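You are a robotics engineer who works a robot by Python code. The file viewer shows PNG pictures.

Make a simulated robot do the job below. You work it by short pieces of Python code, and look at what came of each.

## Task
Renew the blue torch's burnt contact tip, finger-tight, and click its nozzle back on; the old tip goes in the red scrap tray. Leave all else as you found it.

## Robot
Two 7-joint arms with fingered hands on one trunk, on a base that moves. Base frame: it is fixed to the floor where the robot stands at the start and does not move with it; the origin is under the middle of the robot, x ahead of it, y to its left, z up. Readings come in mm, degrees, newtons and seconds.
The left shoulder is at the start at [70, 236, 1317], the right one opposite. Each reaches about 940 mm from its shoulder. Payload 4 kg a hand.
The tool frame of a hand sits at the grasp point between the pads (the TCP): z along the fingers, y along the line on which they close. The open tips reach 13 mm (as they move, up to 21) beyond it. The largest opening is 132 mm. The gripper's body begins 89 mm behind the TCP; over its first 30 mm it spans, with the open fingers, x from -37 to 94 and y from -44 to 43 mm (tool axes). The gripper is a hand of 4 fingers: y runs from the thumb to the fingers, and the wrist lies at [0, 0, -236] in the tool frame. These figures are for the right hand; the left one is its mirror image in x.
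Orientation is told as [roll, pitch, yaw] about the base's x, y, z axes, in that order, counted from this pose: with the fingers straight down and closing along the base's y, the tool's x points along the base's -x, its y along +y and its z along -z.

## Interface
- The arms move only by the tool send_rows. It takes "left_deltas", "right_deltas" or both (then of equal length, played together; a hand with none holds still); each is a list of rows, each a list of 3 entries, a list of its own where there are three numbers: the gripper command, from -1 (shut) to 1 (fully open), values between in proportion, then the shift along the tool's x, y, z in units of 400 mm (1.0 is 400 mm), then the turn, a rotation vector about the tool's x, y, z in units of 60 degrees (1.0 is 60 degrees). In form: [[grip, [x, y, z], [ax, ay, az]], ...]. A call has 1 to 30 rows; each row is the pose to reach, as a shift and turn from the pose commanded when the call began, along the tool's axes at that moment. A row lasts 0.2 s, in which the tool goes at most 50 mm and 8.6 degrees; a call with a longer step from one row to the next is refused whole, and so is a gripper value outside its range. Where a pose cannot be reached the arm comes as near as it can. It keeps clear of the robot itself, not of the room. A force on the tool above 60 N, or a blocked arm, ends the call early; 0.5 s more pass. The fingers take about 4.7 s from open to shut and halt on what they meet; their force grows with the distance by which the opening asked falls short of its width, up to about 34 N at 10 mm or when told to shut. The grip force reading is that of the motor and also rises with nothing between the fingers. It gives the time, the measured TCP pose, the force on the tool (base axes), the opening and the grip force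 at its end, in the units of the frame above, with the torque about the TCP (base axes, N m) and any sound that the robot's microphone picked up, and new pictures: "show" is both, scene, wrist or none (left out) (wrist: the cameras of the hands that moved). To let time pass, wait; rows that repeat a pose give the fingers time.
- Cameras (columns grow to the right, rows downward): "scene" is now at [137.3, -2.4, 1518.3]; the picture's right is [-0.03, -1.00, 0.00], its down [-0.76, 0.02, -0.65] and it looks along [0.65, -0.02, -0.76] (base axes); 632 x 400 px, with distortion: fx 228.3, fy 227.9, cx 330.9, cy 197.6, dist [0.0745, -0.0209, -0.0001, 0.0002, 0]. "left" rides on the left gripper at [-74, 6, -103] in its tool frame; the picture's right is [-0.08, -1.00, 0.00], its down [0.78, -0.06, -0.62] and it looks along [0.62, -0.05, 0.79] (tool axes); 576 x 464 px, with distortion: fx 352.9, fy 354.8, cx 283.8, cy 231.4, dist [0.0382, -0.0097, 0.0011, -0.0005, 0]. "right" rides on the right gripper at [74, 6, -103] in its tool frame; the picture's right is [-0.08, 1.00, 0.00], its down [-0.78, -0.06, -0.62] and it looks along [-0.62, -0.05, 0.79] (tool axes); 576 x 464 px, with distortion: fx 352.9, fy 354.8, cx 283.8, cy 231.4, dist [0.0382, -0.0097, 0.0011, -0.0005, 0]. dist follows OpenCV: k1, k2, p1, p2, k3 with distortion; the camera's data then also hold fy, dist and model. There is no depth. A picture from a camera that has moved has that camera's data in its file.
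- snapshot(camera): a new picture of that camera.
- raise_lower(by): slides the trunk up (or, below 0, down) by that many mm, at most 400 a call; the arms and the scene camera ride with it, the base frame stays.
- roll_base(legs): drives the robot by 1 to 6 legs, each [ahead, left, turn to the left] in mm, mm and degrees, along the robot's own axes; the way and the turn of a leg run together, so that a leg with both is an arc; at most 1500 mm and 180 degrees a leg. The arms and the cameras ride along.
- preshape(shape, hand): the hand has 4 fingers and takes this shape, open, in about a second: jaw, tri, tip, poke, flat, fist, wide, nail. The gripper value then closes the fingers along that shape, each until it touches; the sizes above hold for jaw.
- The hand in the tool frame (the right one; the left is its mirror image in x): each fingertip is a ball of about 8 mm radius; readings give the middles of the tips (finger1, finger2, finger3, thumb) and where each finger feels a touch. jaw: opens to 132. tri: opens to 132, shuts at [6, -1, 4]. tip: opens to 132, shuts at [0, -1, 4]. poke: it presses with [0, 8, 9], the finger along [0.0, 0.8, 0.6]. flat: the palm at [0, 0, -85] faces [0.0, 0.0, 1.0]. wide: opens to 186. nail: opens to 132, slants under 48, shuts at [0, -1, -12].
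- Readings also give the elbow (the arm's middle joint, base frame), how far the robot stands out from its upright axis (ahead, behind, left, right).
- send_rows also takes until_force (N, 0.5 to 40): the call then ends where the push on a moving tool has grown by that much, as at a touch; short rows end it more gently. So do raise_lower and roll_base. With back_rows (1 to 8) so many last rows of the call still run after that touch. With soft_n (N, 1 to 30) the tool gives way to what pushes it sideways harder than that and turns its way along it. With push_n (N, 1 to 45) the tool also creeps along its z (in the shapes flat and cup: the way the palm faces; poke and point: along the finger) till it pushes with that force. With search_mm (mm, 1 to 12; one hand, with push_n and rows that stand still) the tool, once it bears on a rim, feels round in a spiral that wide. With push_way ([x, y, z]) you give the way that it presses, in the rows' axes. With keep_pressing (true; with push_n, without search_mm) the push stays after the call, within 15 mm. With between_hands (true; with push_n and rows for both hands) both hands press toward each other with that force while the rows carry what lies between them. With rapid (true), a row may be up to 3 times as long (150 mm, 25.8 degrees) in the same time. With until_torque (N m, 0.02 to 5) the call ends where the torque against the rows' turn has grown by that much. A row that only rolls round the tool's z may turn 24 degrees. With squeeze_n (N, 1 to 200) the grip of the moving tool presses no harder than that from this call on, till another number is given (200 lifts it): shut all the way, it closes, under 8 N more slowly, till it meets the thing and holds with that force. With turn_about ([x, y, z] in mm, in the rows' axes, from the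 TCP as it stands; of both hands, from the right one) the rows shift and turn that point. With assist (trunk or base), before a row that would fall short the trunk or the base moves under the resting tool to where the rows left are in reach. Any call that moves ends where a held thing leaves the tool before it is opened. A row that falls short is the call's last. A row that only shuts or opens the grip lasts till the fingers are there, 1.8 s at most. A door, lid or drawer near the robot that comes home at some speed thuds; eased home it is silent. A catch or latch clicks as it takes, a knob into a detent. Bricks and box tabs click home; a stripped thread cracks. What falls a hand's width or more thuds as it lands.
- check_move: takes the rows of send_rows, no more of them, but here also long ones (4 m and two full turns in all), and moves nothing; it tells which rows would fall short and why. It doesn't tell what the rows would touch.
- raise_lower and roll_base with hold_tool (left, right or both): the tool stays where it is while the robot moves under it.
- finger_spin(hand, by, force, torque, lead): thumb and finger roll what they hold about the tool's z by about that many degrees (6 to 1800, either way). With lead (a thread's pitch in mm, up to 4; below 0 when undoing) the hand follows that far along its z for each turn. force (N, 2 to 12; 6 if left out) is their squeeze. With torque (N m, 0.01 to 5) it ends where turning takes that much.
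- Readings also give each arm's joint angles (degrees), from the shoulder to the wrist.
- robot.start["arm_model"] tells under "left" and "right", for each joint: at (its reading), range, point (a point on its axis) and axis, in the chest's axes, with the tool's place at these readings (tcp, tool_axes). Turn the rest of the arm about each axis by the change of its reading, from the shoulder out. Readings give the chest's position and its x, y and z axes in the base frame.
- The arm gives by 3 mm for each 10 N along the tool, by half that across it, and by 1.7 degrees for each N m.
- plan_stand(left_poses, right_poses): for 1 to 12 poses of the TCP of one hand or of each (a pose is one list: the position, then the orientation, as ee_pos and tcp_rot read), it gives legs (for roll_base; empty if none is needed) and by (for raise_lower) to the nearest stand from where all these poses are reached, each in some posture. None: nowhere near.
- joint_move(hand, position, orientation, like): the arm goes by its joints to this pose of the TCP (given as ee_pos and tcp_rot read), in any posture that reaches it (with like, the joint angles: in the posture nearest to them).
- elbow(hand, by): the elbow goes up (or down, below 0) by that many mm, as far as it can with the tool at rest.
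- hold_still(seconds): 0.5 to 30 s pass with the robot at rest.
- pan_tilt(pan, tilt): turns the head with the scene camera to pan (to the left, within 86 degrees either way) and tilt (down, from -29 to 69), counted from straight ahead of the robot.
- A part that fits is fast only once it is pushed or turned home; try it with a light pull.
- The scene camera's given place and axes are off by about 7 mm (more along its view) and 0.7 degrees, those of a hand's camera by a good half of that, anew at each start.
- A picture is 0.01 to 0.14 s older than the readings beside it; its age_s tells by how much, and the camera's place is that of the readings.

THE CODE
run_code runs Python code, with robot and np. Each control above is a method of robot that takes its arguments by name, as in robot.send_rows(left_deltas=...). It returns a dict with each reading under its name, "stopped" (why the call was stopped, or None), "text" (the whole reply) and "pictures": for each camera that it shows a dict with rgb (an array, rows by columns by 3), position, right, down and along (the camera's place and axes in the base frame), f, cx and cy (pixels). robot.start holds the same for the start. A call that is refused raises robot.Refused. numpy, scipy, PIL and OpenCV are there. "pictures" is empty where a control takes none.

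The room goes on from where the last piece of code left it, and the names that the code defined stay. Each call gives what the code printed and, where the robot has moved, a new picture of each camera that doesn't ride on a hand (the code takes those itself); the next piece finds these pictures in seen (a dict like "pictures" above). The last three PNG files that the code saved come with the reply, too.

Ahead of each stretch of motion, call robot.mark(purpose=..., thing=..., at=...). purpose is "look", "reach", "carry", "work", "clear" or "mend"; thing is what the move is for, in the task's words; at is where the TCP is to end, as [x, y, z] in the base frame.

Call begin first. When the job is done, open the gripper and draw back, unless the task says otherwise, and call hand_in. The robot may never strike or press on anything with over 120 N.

Request:
begin()

```text
The code runs in /workdir/runs/start0.
time: 0.0
left_ee_pos: [423.9, 237.0, 1209.9]
left_tcp_rot: [0.1, 0.0, 0.1]
left_contact_force: [-0.3, -0.7, -1.0]
left_moment: [0.0, -0.01, 0.01]
left_gripper_width: 132.0
left_grasp_force: 0.0
left_shape: jaw
left_fingertips: [[-22.9, 74.6, 4.9], [0.2, 74.0, 5.0], [23.0, 73.9, 5.4], [0.4, -76.2, 4.3]]
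left_joint angles: [-17.3, 145.9, 35.1, 124.7, -56.9, 43.3, -105.1]
left_elbow: [184.5, 415.2, 1593.0]
right_ee_pos: [455.4, -166.8, 1115.9]
right_tcp_rot: [0.0, 0.1, 0.0]
right_contact_force: [-0.9, 0.5, 0.0]
right_moment: [0.03, 0.02, 0.02]
right_gripper_width: 131.7
right_grasp_force: 0.2
right_shape: jaw
right_fingertips: [[23.2, 74.2, 5.2], [-0.8, 74.1, 5.0], [-22.8, 74.1, 5.1], [-0.3, -74.7, 4.2]]
right_joint angles: [117.5, 38.6, -102.9, 118.9, -83.7, 20.7, 79.0]
right_elbow: [329.4, -426.3, 1443.8]
trunk travel left (down, up): [-797.0, 143.0]
robot x, y, heading: [-0.1, -1.1, 0.1]
stands out: [524.0, 288.0, 497.0, 500.0]
chest position: [3.9, 0.4, 1317.4]
chest axes: [[1.0, 0.0, -0.003], [0.0, 1.0, -0.0001], [0.003, 0.0001, 1.0]]
head pan, tilt: [-1.8, 49.4]
at 0 s; pictures: scene
```

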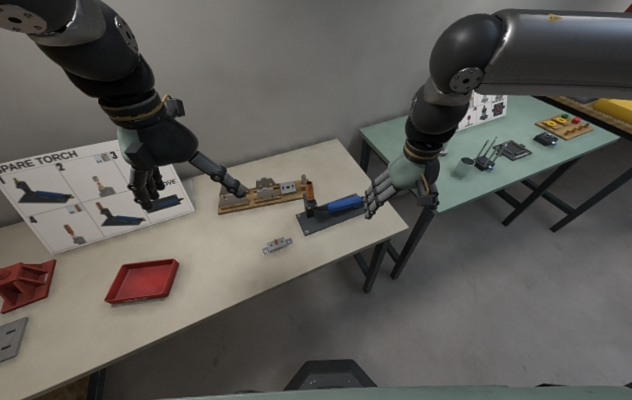

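```python
from PIL import Image
import cv2, json
print(robot.start.keys())
print(robot.start['arm_model'])
def save(p,name,scale=2,crop=None):
    im=Image.fromarray(p['rgb'])
    if crop: im=im.crop(crop)
    im=im.resize((int(im.width*scale),int(im.height*scale)),Image.LANCZOS)
    im.save(name)
P={}
for c in ['scene','left','right']:
    r=robot.snapshot(camera=c)
    P[c]=r['pictures'][c]
    print({k:v for k,v in P[c].items() if k!='rgb'})
    save(P[c],c+'.png',2.5 if c=='scene' else 2)
```

```text
dict_keys(['stopped', 'text', 'time', 'left_ee_pos', 'left_tcp_rot', 'left_contact_force', 'left_moment', 'left_gripper_width', 'left_grasp_force', 'left_shape', 'left_fingertips', 'left_joint angles', 'left_elbow', 'right_ee_pos', 'right_tcp_rot', 'right_contact_force', 'right_moment', 'right_gripper_width', 'right_grasp_force', 'right_shape', 'right_fingertips', 'right_joint angles', 'right_elbow', 'trunk travel left (down, up)', 'robot x, y, heading', 'stands out', 'chest position', 'chest axes', 'head pan, tilt', 'pictures', 'arm_model'])
{'left': {'at': [-17.26, 145.86, 35.11, 124.7, -56.9, 43.27, -105.11], 'range': [[-66.0, 170.0], [-23.0, 147.0], [-147.0, 147.0], [2.0, 144.0], [-84.0, 84.0], [-115.0, 115.0], [-172.0, 172.0]], 'point': [[66.0, 162.1, 0.5], [66.0, 235.3, 0.5], [91.3, 293.8, 83.0], [178.0, 415.3, 277.5], [363.1, 222.1, 188.6], [415.4, 236.2, 131.8], [415.7, 236.2, 76.8]], 'axis': [[0.0, -1.0, -0.0001], [0.9559, 0.0, -0.2938], [-0.2431, -0.5611, -0.7912], [0.4148, 0.6772, -0.6077], [-0.699, -0.1904, -0.6893], [-0.2614, 0.9652, -0.0015], [-0.0055, 0.0001, 1.0]], 'slides': [False, False, False, False, False, False, False], 'tcp': [416.7, 236.2, -104.6], 'tool_axes': [[-1.0, -0.0008, -0.0055], [-0.0008, 1.0, -0.0001], [0.0055, -0.0001, -1.0]]}, 'right':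 {'at': [117.52, 38.57, -102.93, 118.86, -83.68, 20.74, 79.03], 'range': [[-66.0, 170.0], [-23.0, 147.0], [-147.0, 147.0], [2.0, 144.0], [-84.0, 84.0], [-115.0, 115.0], [-172.0, 172.0]], 'point': [[66.0, -162.4, 0.5], [66.0, -235.7, 0.4], [138.2, -300.7, 38.3], [326.6, -428.3, 129.3], [419.3, -162.7, 112.1], [447.0, -167.9, 38.9], [447.3, -167.9, -16.1]], 'axis': [[0.0, -1.0, -0.0001], [0.4647, 0.0001, -0.8855], [0.6923, -0.6235, 0.3632], [-0.3294, 0.1749, 0.9279], [0.9162, -0.1783, 0.3588], [0.1906, 0.9817, 0.0013], [0.0052, 0.0003, -1.0]], 'slides': [False, False, False, False, False, False, False], 'tcp': [448.2, -167.9, -197.5], 'tool_axes': [[-1.0, 0.0002, -0.0052], [0.0002, 1.0, 0.0003], [0.0052, 0.0003, -1.0]]}}
{'position': array([ 137.3,   -2.4, 1518.3]), 'right': array([-3.220e-02, -9.995e-01,  2.000e-04]), 'down': array([-0.7613,  0.0244, -0.648 ]), 'along': array([ 0.6476, -0.021 , -0.7616]), 'f': 228.3, 'cx': 330.9, 'cy': 197.6, 'fy': 227.9, 'dist': array([ 0.0745, -0.0209, -0.0001,  0.0002,  0.    ]), 'model': 'radial', 'age_s': 0.076}
{'position': array([ 497.4,  242.3, 1312.4]), 'right': array([ 7.70e-02, -9.97e-01,  1.00e-04]), 'down': array([-0.7844, -0.0606,  0.6173]), 'along': array([-0.6154, -0.0476, -0.7868]), 'f': 352.9, 'cx': 283.8, 'cy': 231.4, 'fy': 354.8, 'dist': array([ 0.0382, -0.0097,  0.0011, -0.0005,  0.    ]), 'model': 'radial', 'age_s': 0.067}
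{'position': array([ 381.3, -161.7, 1219.8]), 'right': array([ 7.80e-02,  9.97e-01, -6.00e-04]), 'down': array([ 0.786 , -0.0612,  0.6152]), 'along': array([ 0.6133, -0.0485, -0.7884]), 'f': 352.9, 'cx': 283.8, 'cy': 231.4, 'fy': 354.8, 'dist': array([ 0.0382, -0.0097,  0.0011, -0.0005,  0.    ]), 'model': 'radial', 'age_s': 0.074}
at 0 s; pictures: scene.png, left.png, right.png
```

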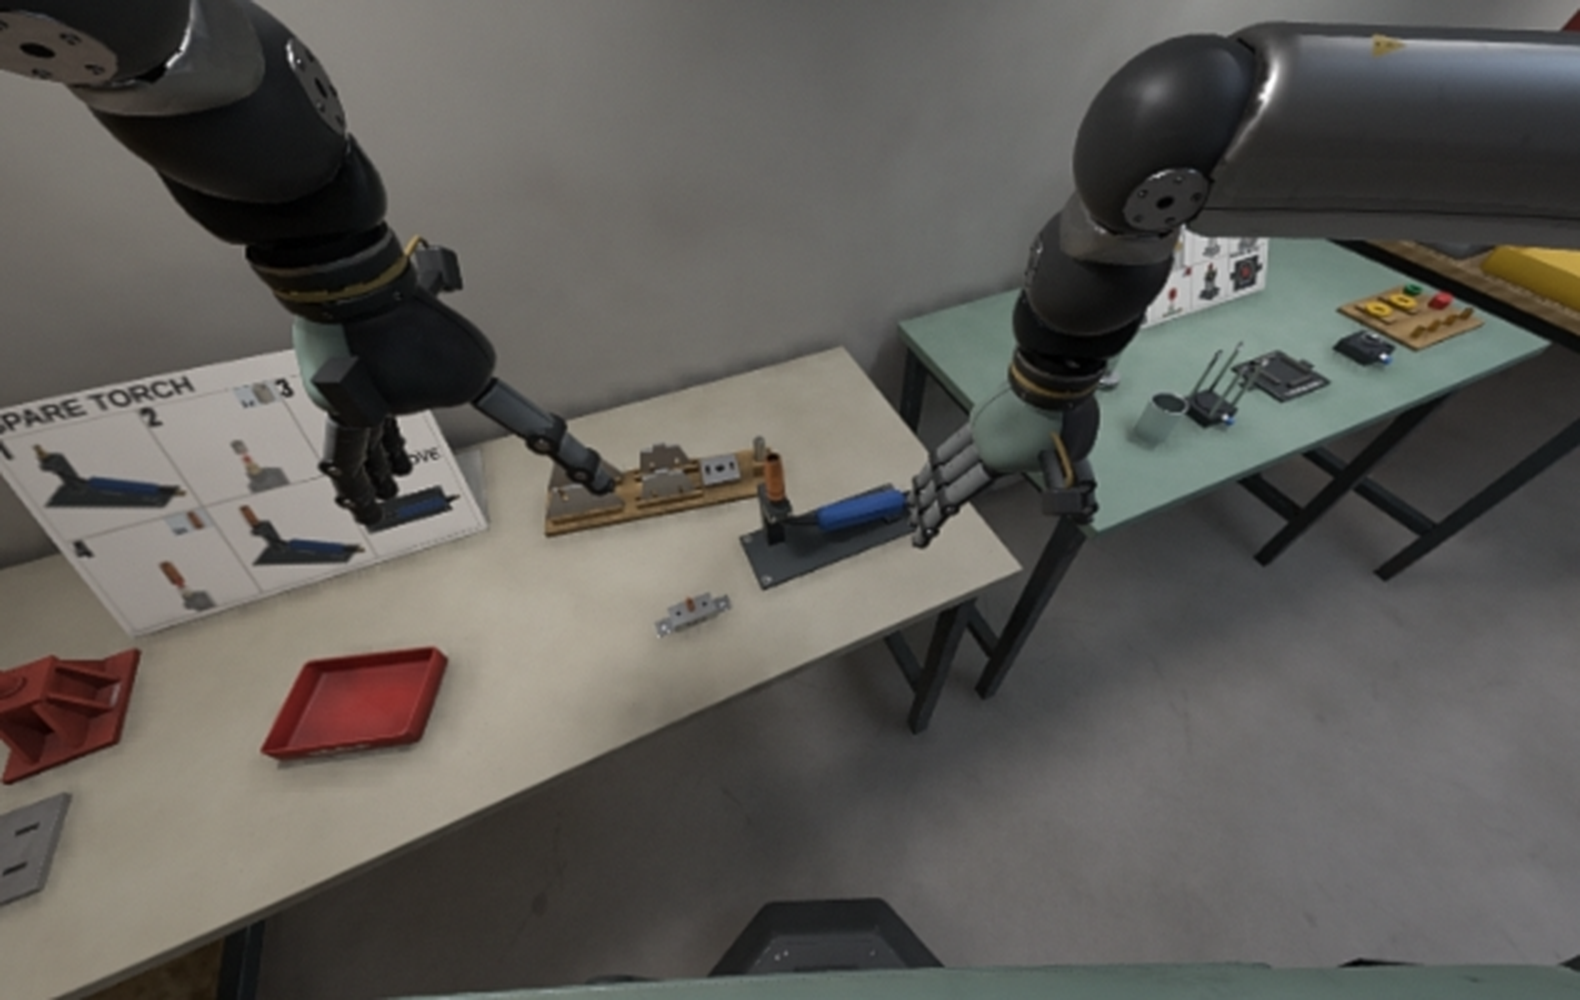

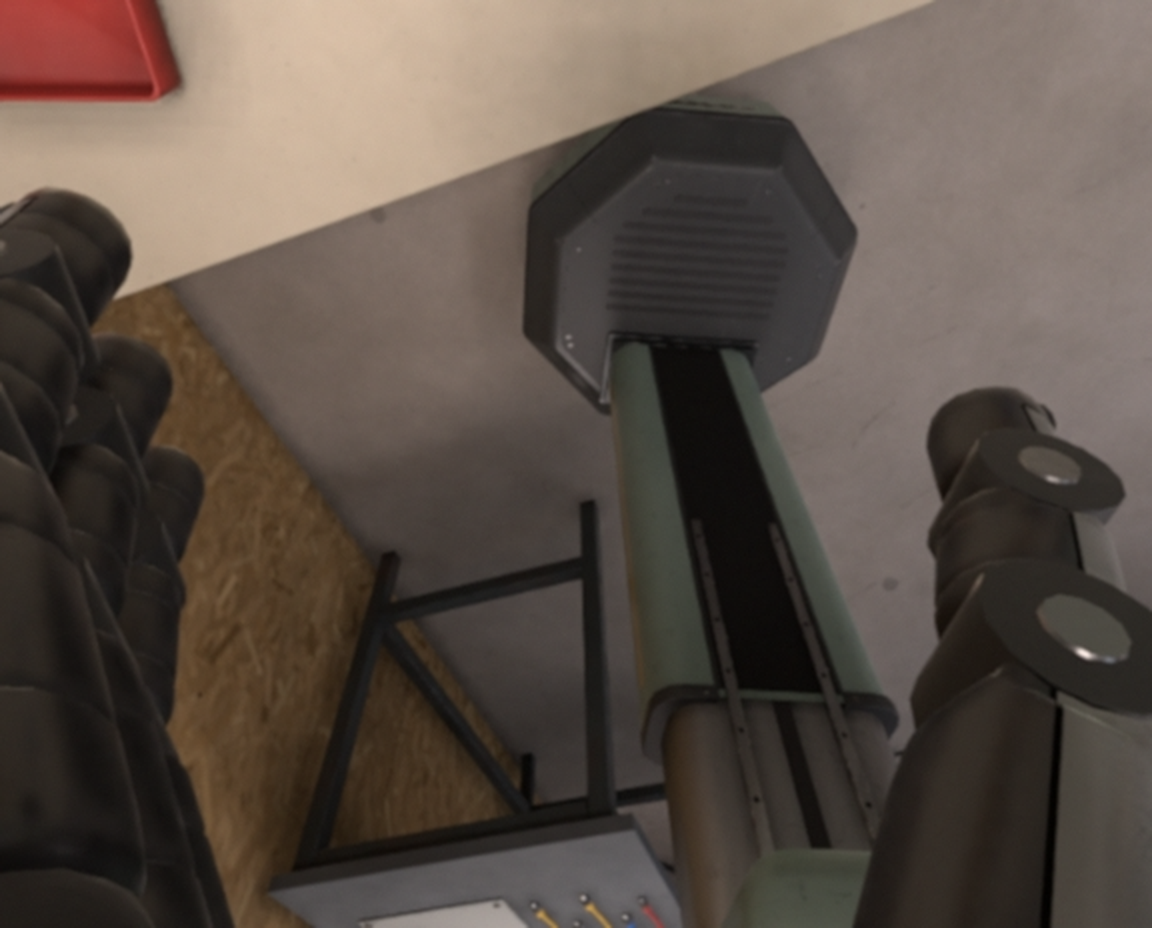

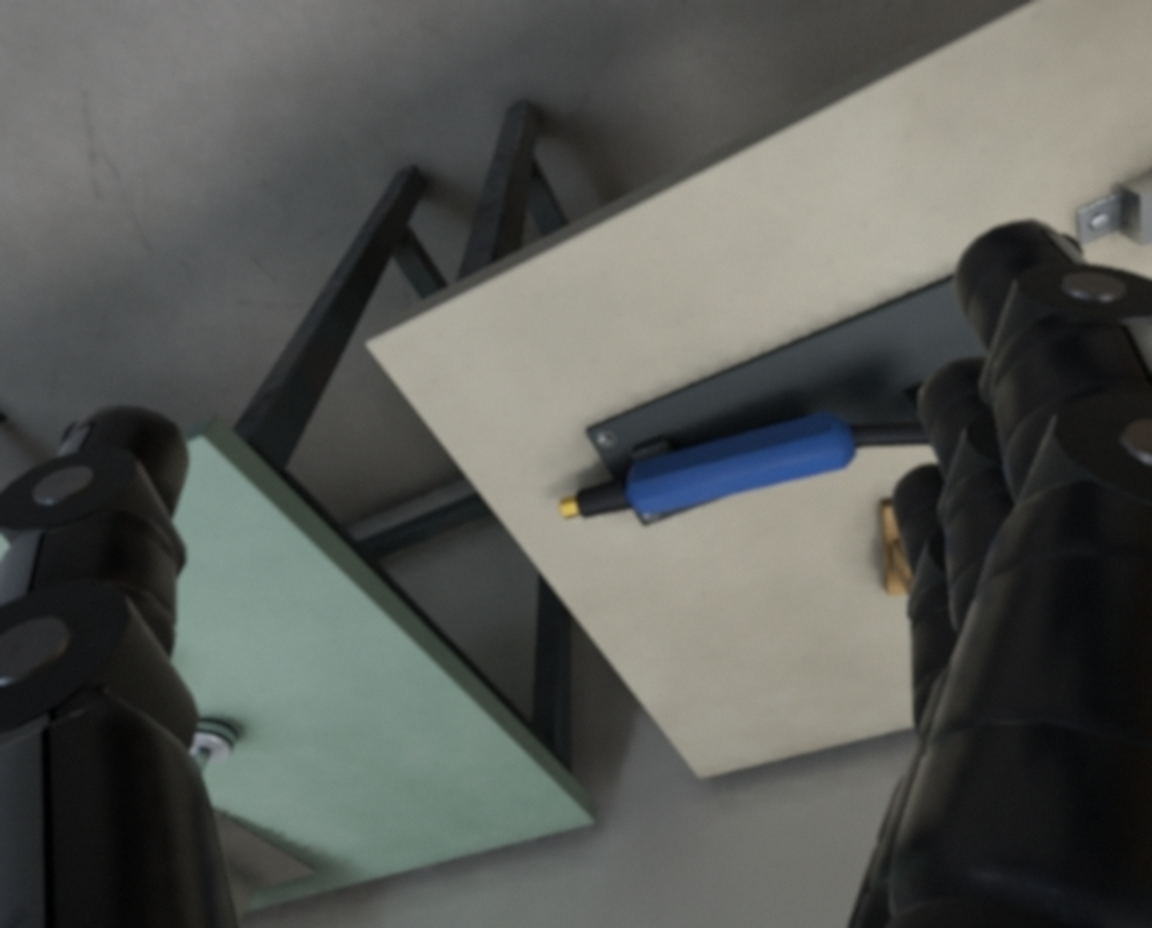

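```python
from scipy.spatial.transform import Rotation as Rot
def K(p): return np.array([[p['f'],0,p['cx']],[0,p['fy'],p['cy']],[0,0,1]])
def ray(p,u,v):
    x=cv2.undistortPoints(np.array([[[u,v]]],float),K(p),np.array(p['dist']))[0,0]
    d=np.array(p['right'])*x[0]+np.array(p['down'])*x[1]+np.array(p['along'])
    return np.array(p['position']),d/np.linalg.norm(d)
def onz(p,u,v,z):
    o,d=ray(p,u,v); return o+d*(z-o[2])/d[2]
def proj(p,X):
    X=np.atleast_2d(np.array(X,float))-p['position']
    c=np.stack([X@p['right'],X@p['down'],X@p['along']],1)
    return cv2.projectPoints(c,np.zeros(3),np.zeros(3),K(p),np.array(p['dist']))[0].reshape(-1,2)
def tri(obs):
    A=np.zeros((3,3));b=np.zeros(3);rs=[]
    for p,u,v in obs:
        o,d=ray(p,u,v);M=np.eye(3)-np.outer(d,d);A+=M;b+=M@o;rs.append((o,M))
    X=np.linalg.solve(A,b)
    return X,[np.linalg.norm(M@(X-o)) for o,M in rs]
np.set_printoptions(precision=2,suppress=True)
S0=P['scene'];R0=P['right'];L0=P['left']
print(tri([(S0,1021/2.5-.3,569/2.5-.3),(R0,367/2,344/2)]))
print(tri([(S0,842/2.5-.3,346/2.5-.3),(R0,701/2,777/2)]))
print(tri([(S0,820/2.5-.3,519/2.5-.3),(R0,853/2,440/2)]))
def stack(cam,n=8):
    ps=[robot.snapshot(camera=cam)['pictures'][cam] for i in range(n)]
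    p=dict(ps[-1]);p['rgb']=np.mean([q['rgb'].astype(float) for q in ps],0).round().astype(np.uint8);return p
S0=stack('scene')
save(S0,'a.png',8,(210,160,390,270))
save(S0,'b.png',7,(0,130,210,270))
```

```text
(array([ 625.9, -327.2,  749.1]), [np.float64(4.090512800766954), np.float64(4.090512800767026)])
(array([1174.03,  -68.2 ,  793.7 ]), [np.float64(3.8377224129433154), np.float64(3.837722412943159)])
(array([649.3 ,  -7.27, 865.99]), [np.float64(2.4599549336150655), np.float64(2.4599549336153217)])
at 0 s; pictures: a.png, b.png
```

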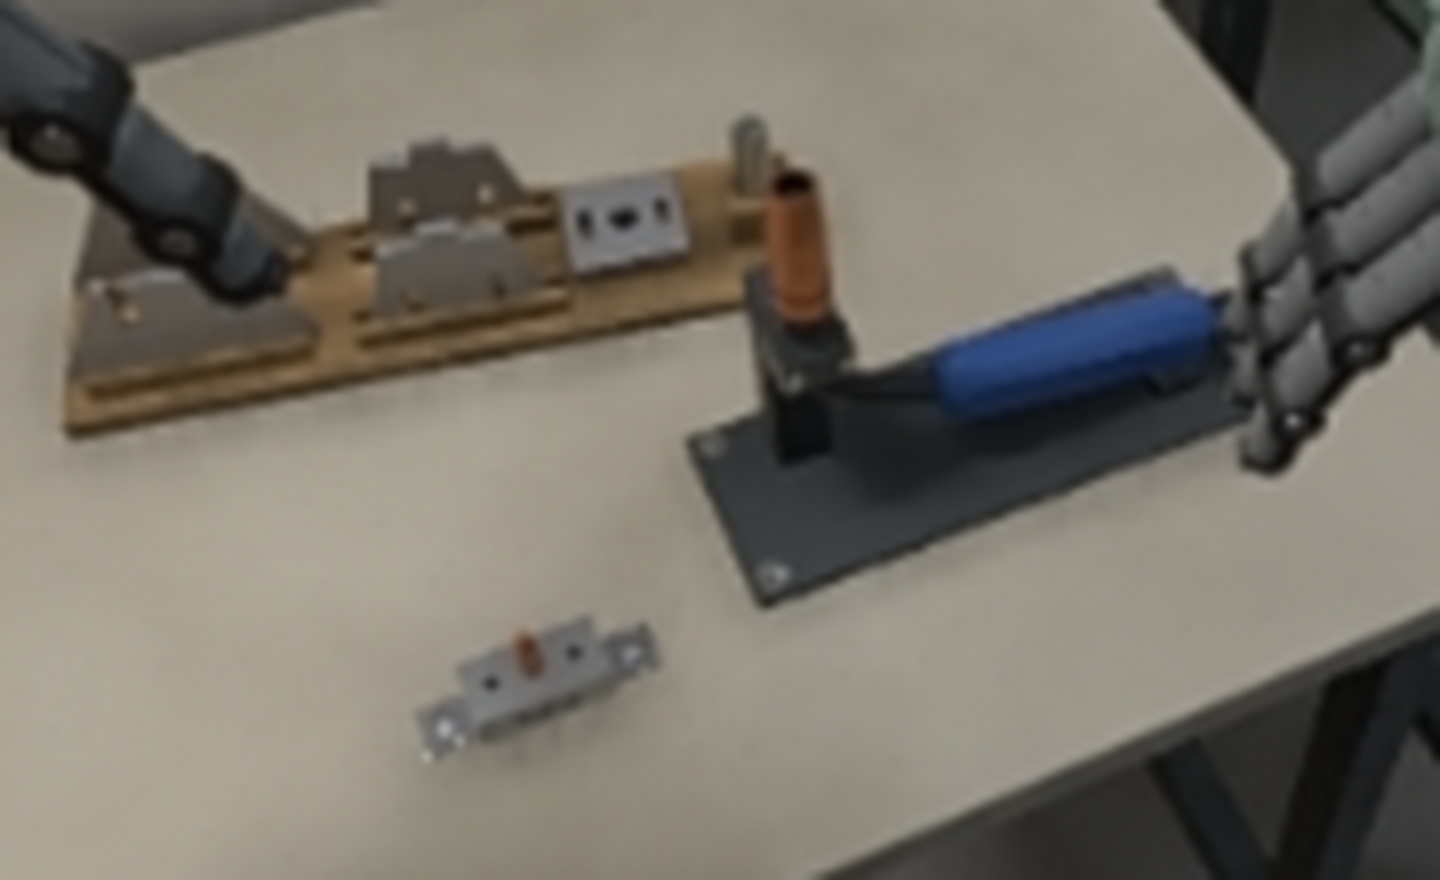

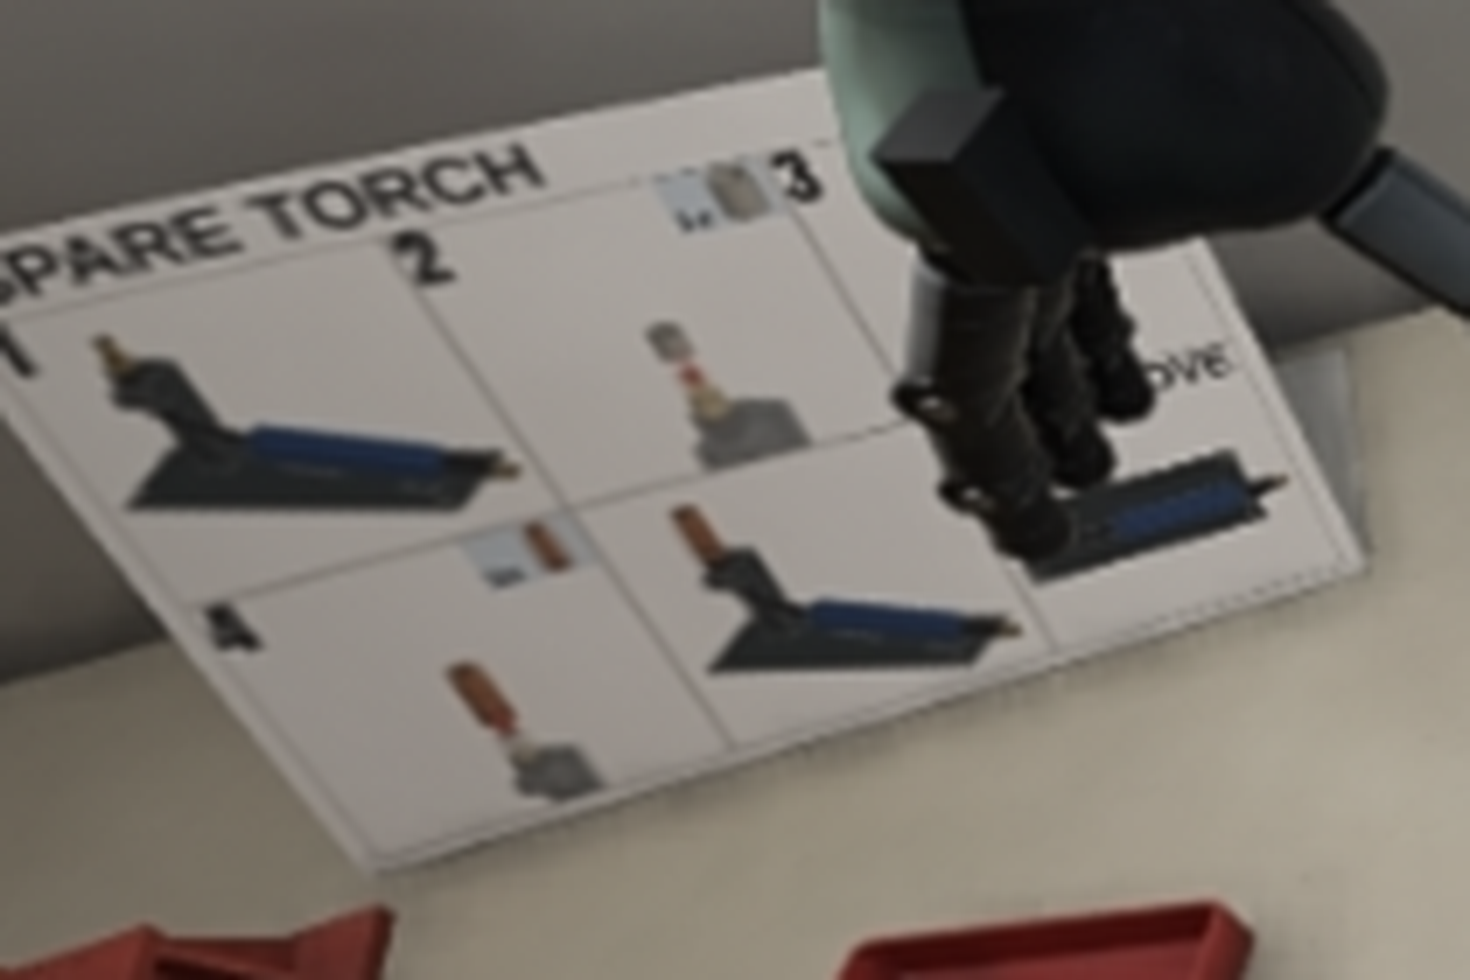

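```python
print('tray corner',tri([(S0,414/2.5-.3,739/2.5-.3),(L0,160/2,96/2)]))
print('holder screw',tri([(S0,210+632/8-.5,160+652/8-.5),(R0,1100/2,220/2)]))
print('plate screw',onz(R0,604/2,438/2,755))
for z in (750,770):
  print(z)
  for n,(u,v) in dict(edge1=(1021,569),edge2=(52,995),edge3=(600,755),tray=(358,705),holder=(693,617),plateFL=(763,589),plateBL=(739,538),post=(776,543),board=(547,535),card=(135,636),card2=(488,528),leg=(918,735),).items():
    print(n,onz(S0,u/2.5-.3,v/2.5-.3,z))
print(onz(S0,918/2.5,735/2.5,0), onz(S0,820/2.5,900/2.5,250))
for z in (860,880,900,920,940): print(onz(S0,210+793/8-.5,160+183/8-.5,z))
save(S0,'a.png',5,(380,70,632,230))
save(S0,'b.png',6,(0,230,220,400))
```

```text
tray corner (array([381.9 , 482.27, 809.19]), [np.float64(9.916662572598336), np.float64(9.916662572598295)])
holder screw (array([549.85, 133.96, 804.14]), [np.float64(1.1793963746371103), np.float64(1.1793963746371658)])
plate screw [ 719.8 -158.8  755. ]
750
edge1 [ 626.81 -322.98  750.  ]
edge2 [171.46 756.1  750.  ]
edge3 [371.49 275.49 750.  ]
tray [450.35 599.58 750.  ]
holder [558.26 184.57 750.  ]
plateFL [602.32  83.   750.  ]
plateBL [701.11 126.84 750.  ]
post [688.87  65.38 750.  ]
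board [718.48 440.32 750.  ]
card [563.56 946.23 750.  ]
card2 [736.48 538.76 750.  ]
leg [ 380.17 -126.29  750.  ]
770
edge1 [ 614.07 -314.64  770.  ]
edge2 [170.57 736.35 770.  ]
edge3 [365.39 268.26 770.  ]
tray [442.21 583.91 770.  ]
holder [547.31 179.71 770.  ]
plateFL [590.22  80.77 770.  ]
plateBL [686.44 123.48 770.  ]
post [674.51  63.62 770.  ]
board [703.35 428.79 770.  ]
card [552.47 921.54 770.  ]
card2 [720.88 524.68 770.  ]
leg [ 373.85 -123.07  770.  ]
[ 615.41 -248.88   -0.  ] [264.83   6.28 250.  ]
[780.18  66.14 860.  ]
[760.65  64.06 880.  ]
[741.12  61.98 900.  ]
[721.58  59.89 920.  ]
[702.05  57.81 940.  ]
at 0 s; pictures: a.png, b.png
```

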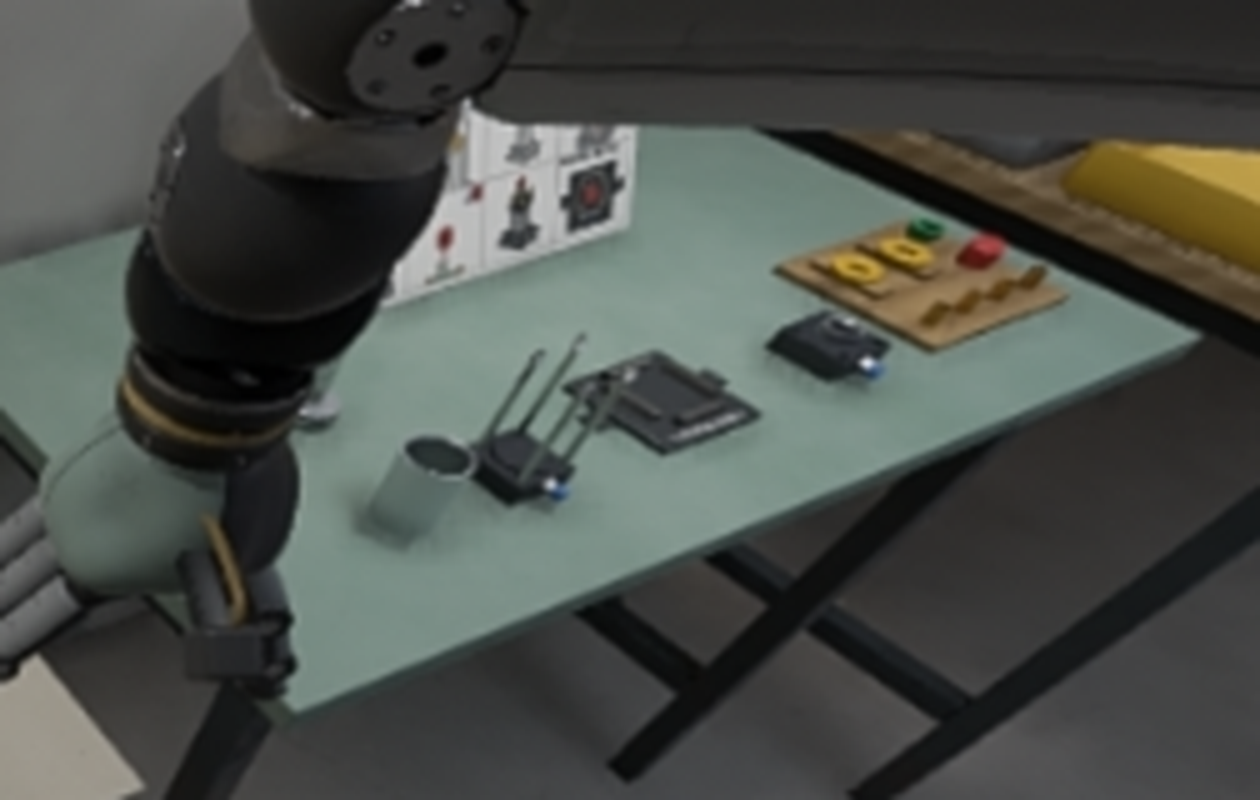

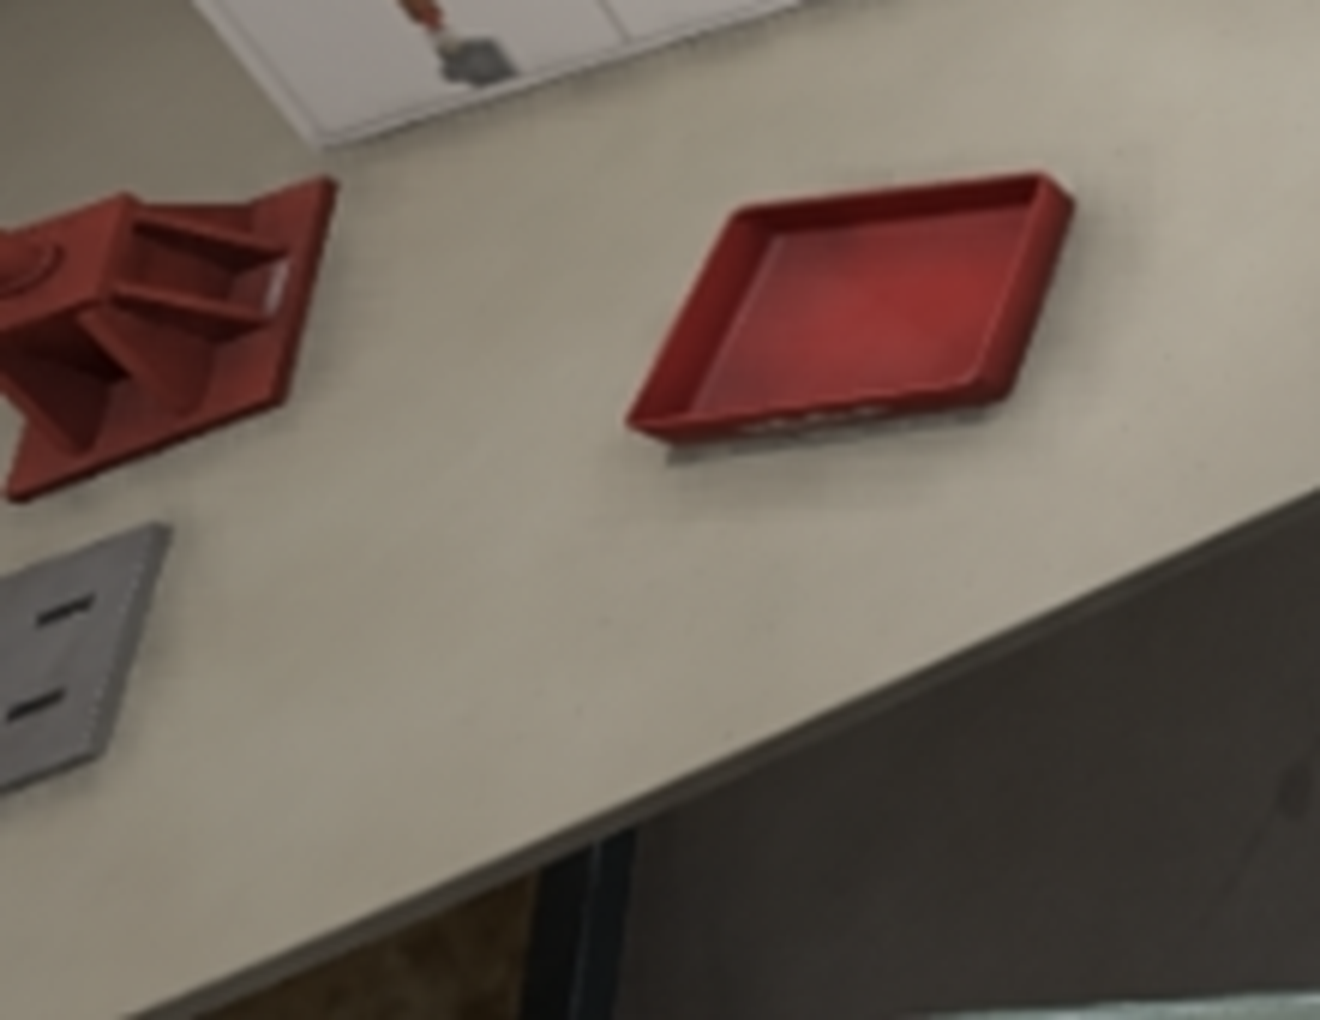

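```python
z=802
for n,(u,v) in dict(edge1=(1021,569),edge2=(52,995),tray=(358,705),holder=(693,617),plateFL=(763,589),plateBL=(739,538),post=(776,543),board=(547,535),card=(135,636),card2=(488,528)).items():
    print(n,onz(S0,u/2.5-.3,v/2.5-.3,z))
print(onz(R0,367/2,344/2,z),onz(R0,604/2,438/2,z+5))
r=robot.plan_stand(left_poses=[[665,55,960,0,0,0],[665,55,1050,0,0,0],[530,172,835,0,0,0],[430,560,840,0,0,23]],right_poses=[[665,55,940,0,0,23],[665,55,1060,0,0,23]])
print(r['text'])
print(robot.start['text'])
```

```text
edge1 [ 593.68 -301.28  802.  ]
edge2 [169.15 704.76 802.  ]
tray [429.17 558.84 802.  ]
holder [529.77 171.92 802.  ]
plateFL [570.85  77.22 802.  ]
plateBL [662.95 118.1  802.  ]
post [651.54  60.8  802.  ]
board [679.15 410.35 802.  ]
card [534.71 882.02 802.  ]
card2 [695.92 502.14 802.  ]
[ 597.05 -312.    802.  ] [ 681.93 -159.12  807.  ]
legs: [[150.0, 0.0, 0.0]]
by: 0.0
time: 0.0
left_ee_pos: [423.9, 237.0, 1209.9]
left_tcp_rot: [0.1, 0.0, 0.1]
left_contact_force: [-0.3, -0.7, -1.0]
left_moment: [0.0, -0.01, 0.01]
left_gripper_width: 132.0
left_grasp_force: 0.0
left_shape: jaw
left_fingertips: [[-22.9, 74.6, 4.9], [0.2, 74.0, 5.0], [23.0, 73.9, 5.4], [0.4, -76.2, 4.3]]
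left_joint angles: [-17.3, 145.9, 35.1, 124.7, -56.9, 43.3, -105.1]
left_elbow: [184.5, 415.2, 1593.0]
right_ee_pos: [455.4, -166.8, 1115.9]
right_tcp_rot: [0.0, 0.1, 0.0]
right_contact_force: [-0.9, 0.5, 0.0]
right_moment: [0.03, 0.02, 0.02]
right_gripper_width: 131.7
right_grasp_force: 0.2
right_shape: jaw
right_fingertips: [[23.2, 74.2, 5.2], [-0.8, 74.1, 5.0], [-22.8, 74.1, 5.1], [-0.3, -74.7, 4.2]]
right_joint angles: [117.5, 38.6, -102.9, 118.9, -83.7, 20.7, 79.0]
right_elbow: [329.4, -426.3, 1443.8]
trunk travel left (down, up): [-797.0, 143.0]
robot x, y, heading: [-0.1, -1.1, 0.1]
stands out: [524.0, 288.0, 497.0, 500.0]
chest position: [3.9, 0.4, 1317.4]
chest axes: [[1.0, 0.0, -0.003], [0.0, 1.0, -0.0001], [0.003, 0.0001, 1.0]]
head pan, tilt: [-1.8, 49.4]
at 0 s; pictures: scene
```

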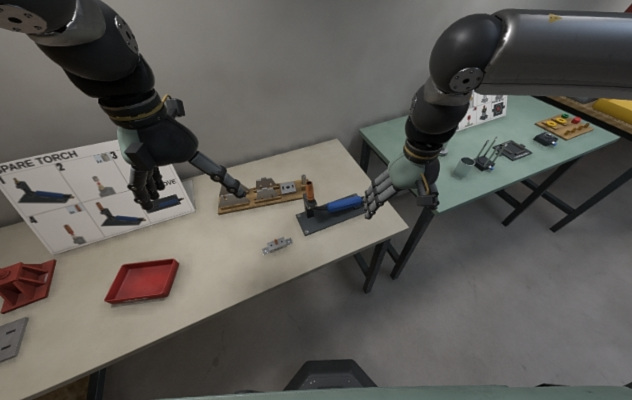

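```python
from scipy.optimize import least_squares
AM=robot.start['arm_model']
R00=np.diag([-1.,1,-1])
def rpy2R(rpy): return Rot.from_euler('xyz',rpy,degrees=True).as_matrix()@R00
def R2rpy(R): return Rot.from_matrix(R@R00.T).as_euler('xyz',degrees=True)
def fk(h,q):
    m=AM[h];R=np.eye(3);t=np.zeros(3);pts=[]
    for i in range(7):
        a=np.array(m['axis'][i]);p=np.array(m['point'][i])
        pts.append(R@p+t)
        Ri=Rot.from_rotvec(a*np.radians(q[i]-m['at'][i])).as_matrix()
        t=t+R@(p-Ri@p);R=R@Ri
    return R@np.array(m['tcp'])+t,R@np.array(m['tool_axes']).T,pts
def ik(h,pos,R,stand,q0):
    x,y,hd,zc=stand;Rc=Rot.from_euler('z',hd,degrees=True).as_matrix()
    p=Rc.T@(np.array(pos)-[x,y,zc])-[4,0,0];Rt=Rc.T@R
    rg=np.array(AM[h]['range']);mid=rg.mean(1);hw=(rg[:,1]-rg[:,0])/2
    def f(q):
        a,b,_=fk(h,q)
        return np.r_[a-p,300*Rot.from_matrix(b@Rt.T).as_rotvec(),2*((q-mid)/hw)**3]
    s=least_squares(f,np.clip(q0,rg[:,0]+1,rg[:,1]-1),bounds=(rg[:,0],rg[:,1]),max_nfev=300)
    return s.x.round(0),round(np.linalg.norm(s.fun[:6]),1),(Rc@fk(h,s.x)[2][3]+[x,y,zc]).round(0)
for st in [(170,0,10,1317),(170,0,10,1400)]:
    print(st)
    for h,pos,yaw in [('left',[665,55,960],0),('left',[665,55,1050],0),('left',[530,172,835],0),('left',[430,560,840],20),('right',[665,55,940],20),('right',[665,55,1060],20),('right',[665,55,940],110)]:
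        print(h,pos,yaw,*ik(h,pos,rpy2R([0,0,yaw]),st,np.array(AM[h]['at'])))
```

```text
(170, 0, 10, 1317)
left [665, 55, 960] 0 [ -66.  147.   58.  120.  -47.    6. -105.] 147.5 [ 447.  457. 1427.]
left [665, 55, 1050] 0 [ -66.  147.   70.  119.  -59.   12. -102.] 124.1 [ 446.  455. 1434.]
left [530, 172, 835] 0 [ -66.  147.   32.  129.  -33.   -8. -110.] 102.0 [ 444.  465. 1416.]
left [430, 560, 840] 20 [ -50.  115.   -2.  108.  -34.    1. -141.] 0.0 [ 266.  577. 1387.]
right [665, 55, 940] 20 [ 102.   11. -119.   97.  -63.    9.   75.] 0.0 [ 619. -199. 1376.]
right [665, 55, 1060] 20 [ 119.   11. -119.  102.  -62.   24.   79.] 0.0 [ 587. -208. 1475.]
right [665, 55, 940] 110 [ 102.   11. -119.   97.  -62.    9.  -15.] 0.0 [ 619. -199. 1377.]
(170, 0, 10, 1400)
left [665, 55, 960] 0 [ -66.  147.   47.  121.  -37.    1. -108.] 181.9 [ 446.  460. 1505.]
left [665, 55, 1050] 0 [ -66.  147.   59.  120.  -48.    6. -104.] 145.1 [ 447.  457. 1511.]
left [530, 172, 835] 0 [ -66.  147.   22.  128.  -23.  -10. -116.] 160.0 [ 442.  469. 1496.]
left [430, 560, 840] 20 [ -66.  119.   -0.  103.  -19.   -1. -139.] 26.9 [ 305.  572. 1441.]
right [665, 55, 940] 20 [  89.   10. -117.   89.  -63.   -0.   68.] 0.0 [ 623. -195. 1381.]
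right [665, 55, 1060] 20 [ 108.   11. -119.   99.  -62.   13.   77.] 0.0 [ 612. -201. 1492.]
right [665, 55, 940] 110 [  89.   10. -117.   89.  -63.   -0.  -22.] 0.0 [ 623. -195. 1382.]
at 0 s; pictures: none, as the robot has not moved
```

```python
rng=np.random.default_rng(0)
def iks(h,pos,R,st,n=12):
    rg=np.array(AM[h]['range']);out={}
    for i in range(n):
        q,e,el=ik(h,pos,R,st,rng.uniform(rg[:,0],rg[:,1]))
        if e<1: out[tuple((q/15).round())]=(q,el)
    return list(out.values())
st=(170,0,10,1317)
for h,pos,yaw in [('left',[665,55,960],0),('left',[665,55,960],-90),('left',[665,55,960],-160),('left',[530,172,835],-90),('left',[430,560,840],-90)]:
    print(h,pos,yaw)
    for s in iks(h,pos,rpy2R([0,0,yaw]),st,8): print('   ',*s)
```

```text
left [665, 55, 960] 0
    [ 105.    1. -118.   90.  -62.   15. -101.] [ 533.  282. 1392.]
left [665, 55, 960] -90
    [ 100.    3. -112.   89.  -69.   10.  166.] [ 536.  292. 1367.]
    [ 123.  -13. -145.   95.  -26.   27. -172.] [ 502.  200. 1477.]
left [665, 55, 960] -160
    [ 104.    1. -117.   90.  -63.   14.   99.] [ 533.  284. 1388.]
left [530, 172, 835] -90
    [  81.   27. -113.  114.  -68.  -18.  165.] [ 484.  428. 1258.]
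    [  -2.   10.  -32.  117.   20. -112.    4.] [204. 287. 972.]
left [430, 560, 840] -90
    [ 97.   8. 130. 107.  48.  -4. 150.] [ 518.  371. 1343.]
    [ 44.  86. -73. 105. -63. -10.  96.] [ 178.  590. 1285.]
    [  -2.    7.   37.  109.   17. -112.  -62.] [199. 303. 974.]
at 0 s; pictures: none, as the robot has not moved
```

```python
def show(r,h=None):
    ks=[k for k in r if k not in('text','pictures','arm_model','chest axes','stands out','head pan, tilt','trunk travel left (down, up)')]
    o='left' if h=='right' else 'right' if h=='left' else 'zzz'
    for k in ks:
        if not k.startswith(o): print(k,':',r[k])
robot.mark(purpose='reach',thing="blue torch's nozzle",at=[647,-85,1116])
r=robot.roll_base(legs=[[170,-15,10]]);last=r
show(r)
S1=stack('scene');R1=stack('right');L1=stack('left')
save(S1,'a.png',2.5);save(R1,'b.png',2);save(L1,'c.png',2)
```

```text
stopped : None
time : 2.1
left_ee_pos : [547.5, 307.7, 1209.7]
left_tcp_rot : [-0.1, 0.2, 10.3]
left_contact_force : [0.5, -0.1, -0.6]
left_moment : [-0.03, 0.01, 0.01]
left_gripper_width : 132.0
left_grasp_force : 0.0
left_shape : jaw
left_fingertips : [[-22.9, 74.6, 4.9], [0.2, 74.0, 5.0], [23.0, 73.9, 5.4], [0.4, -76.2, 4.3]]
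left_joint angles : [-17.4, 146.0, 35.1, 124.5, -56.9, 43.3, -105.2]
left_elbow : [275.4, 440.9, 1595.4]
right_ee_pos : [648.0, -84.2, 1115.1]
right_tcp_rot : [0.1, 0.3, 10.1]
right_contact_force : [0.6, 0.2, 0.0]
right_moment : [-0.01, 0.02, -0.02]
right_gripper_width : 131.7
right_grasp_force : 0.1
right_shape : jaw
right_fingertips : [[23.2, 74.2, 5.2], [-0.8, 74.1, 5.0], [-22.8, 74.1, 5.1], [-0.3, -74.7, 4.2]]
right_joint angles : [117.5, 38.5, -103.0, 118.7, -83.7, 20.8, 78.9]
right_elbow : [567.4, -360.5, 1444.9]
robot x, y, heading : [170.9, 0.2, 10.0]
chest position : [175.0, 1.3, 1316.4]
at 2 s; pictures: scene, a.png, b.png, c.png
```

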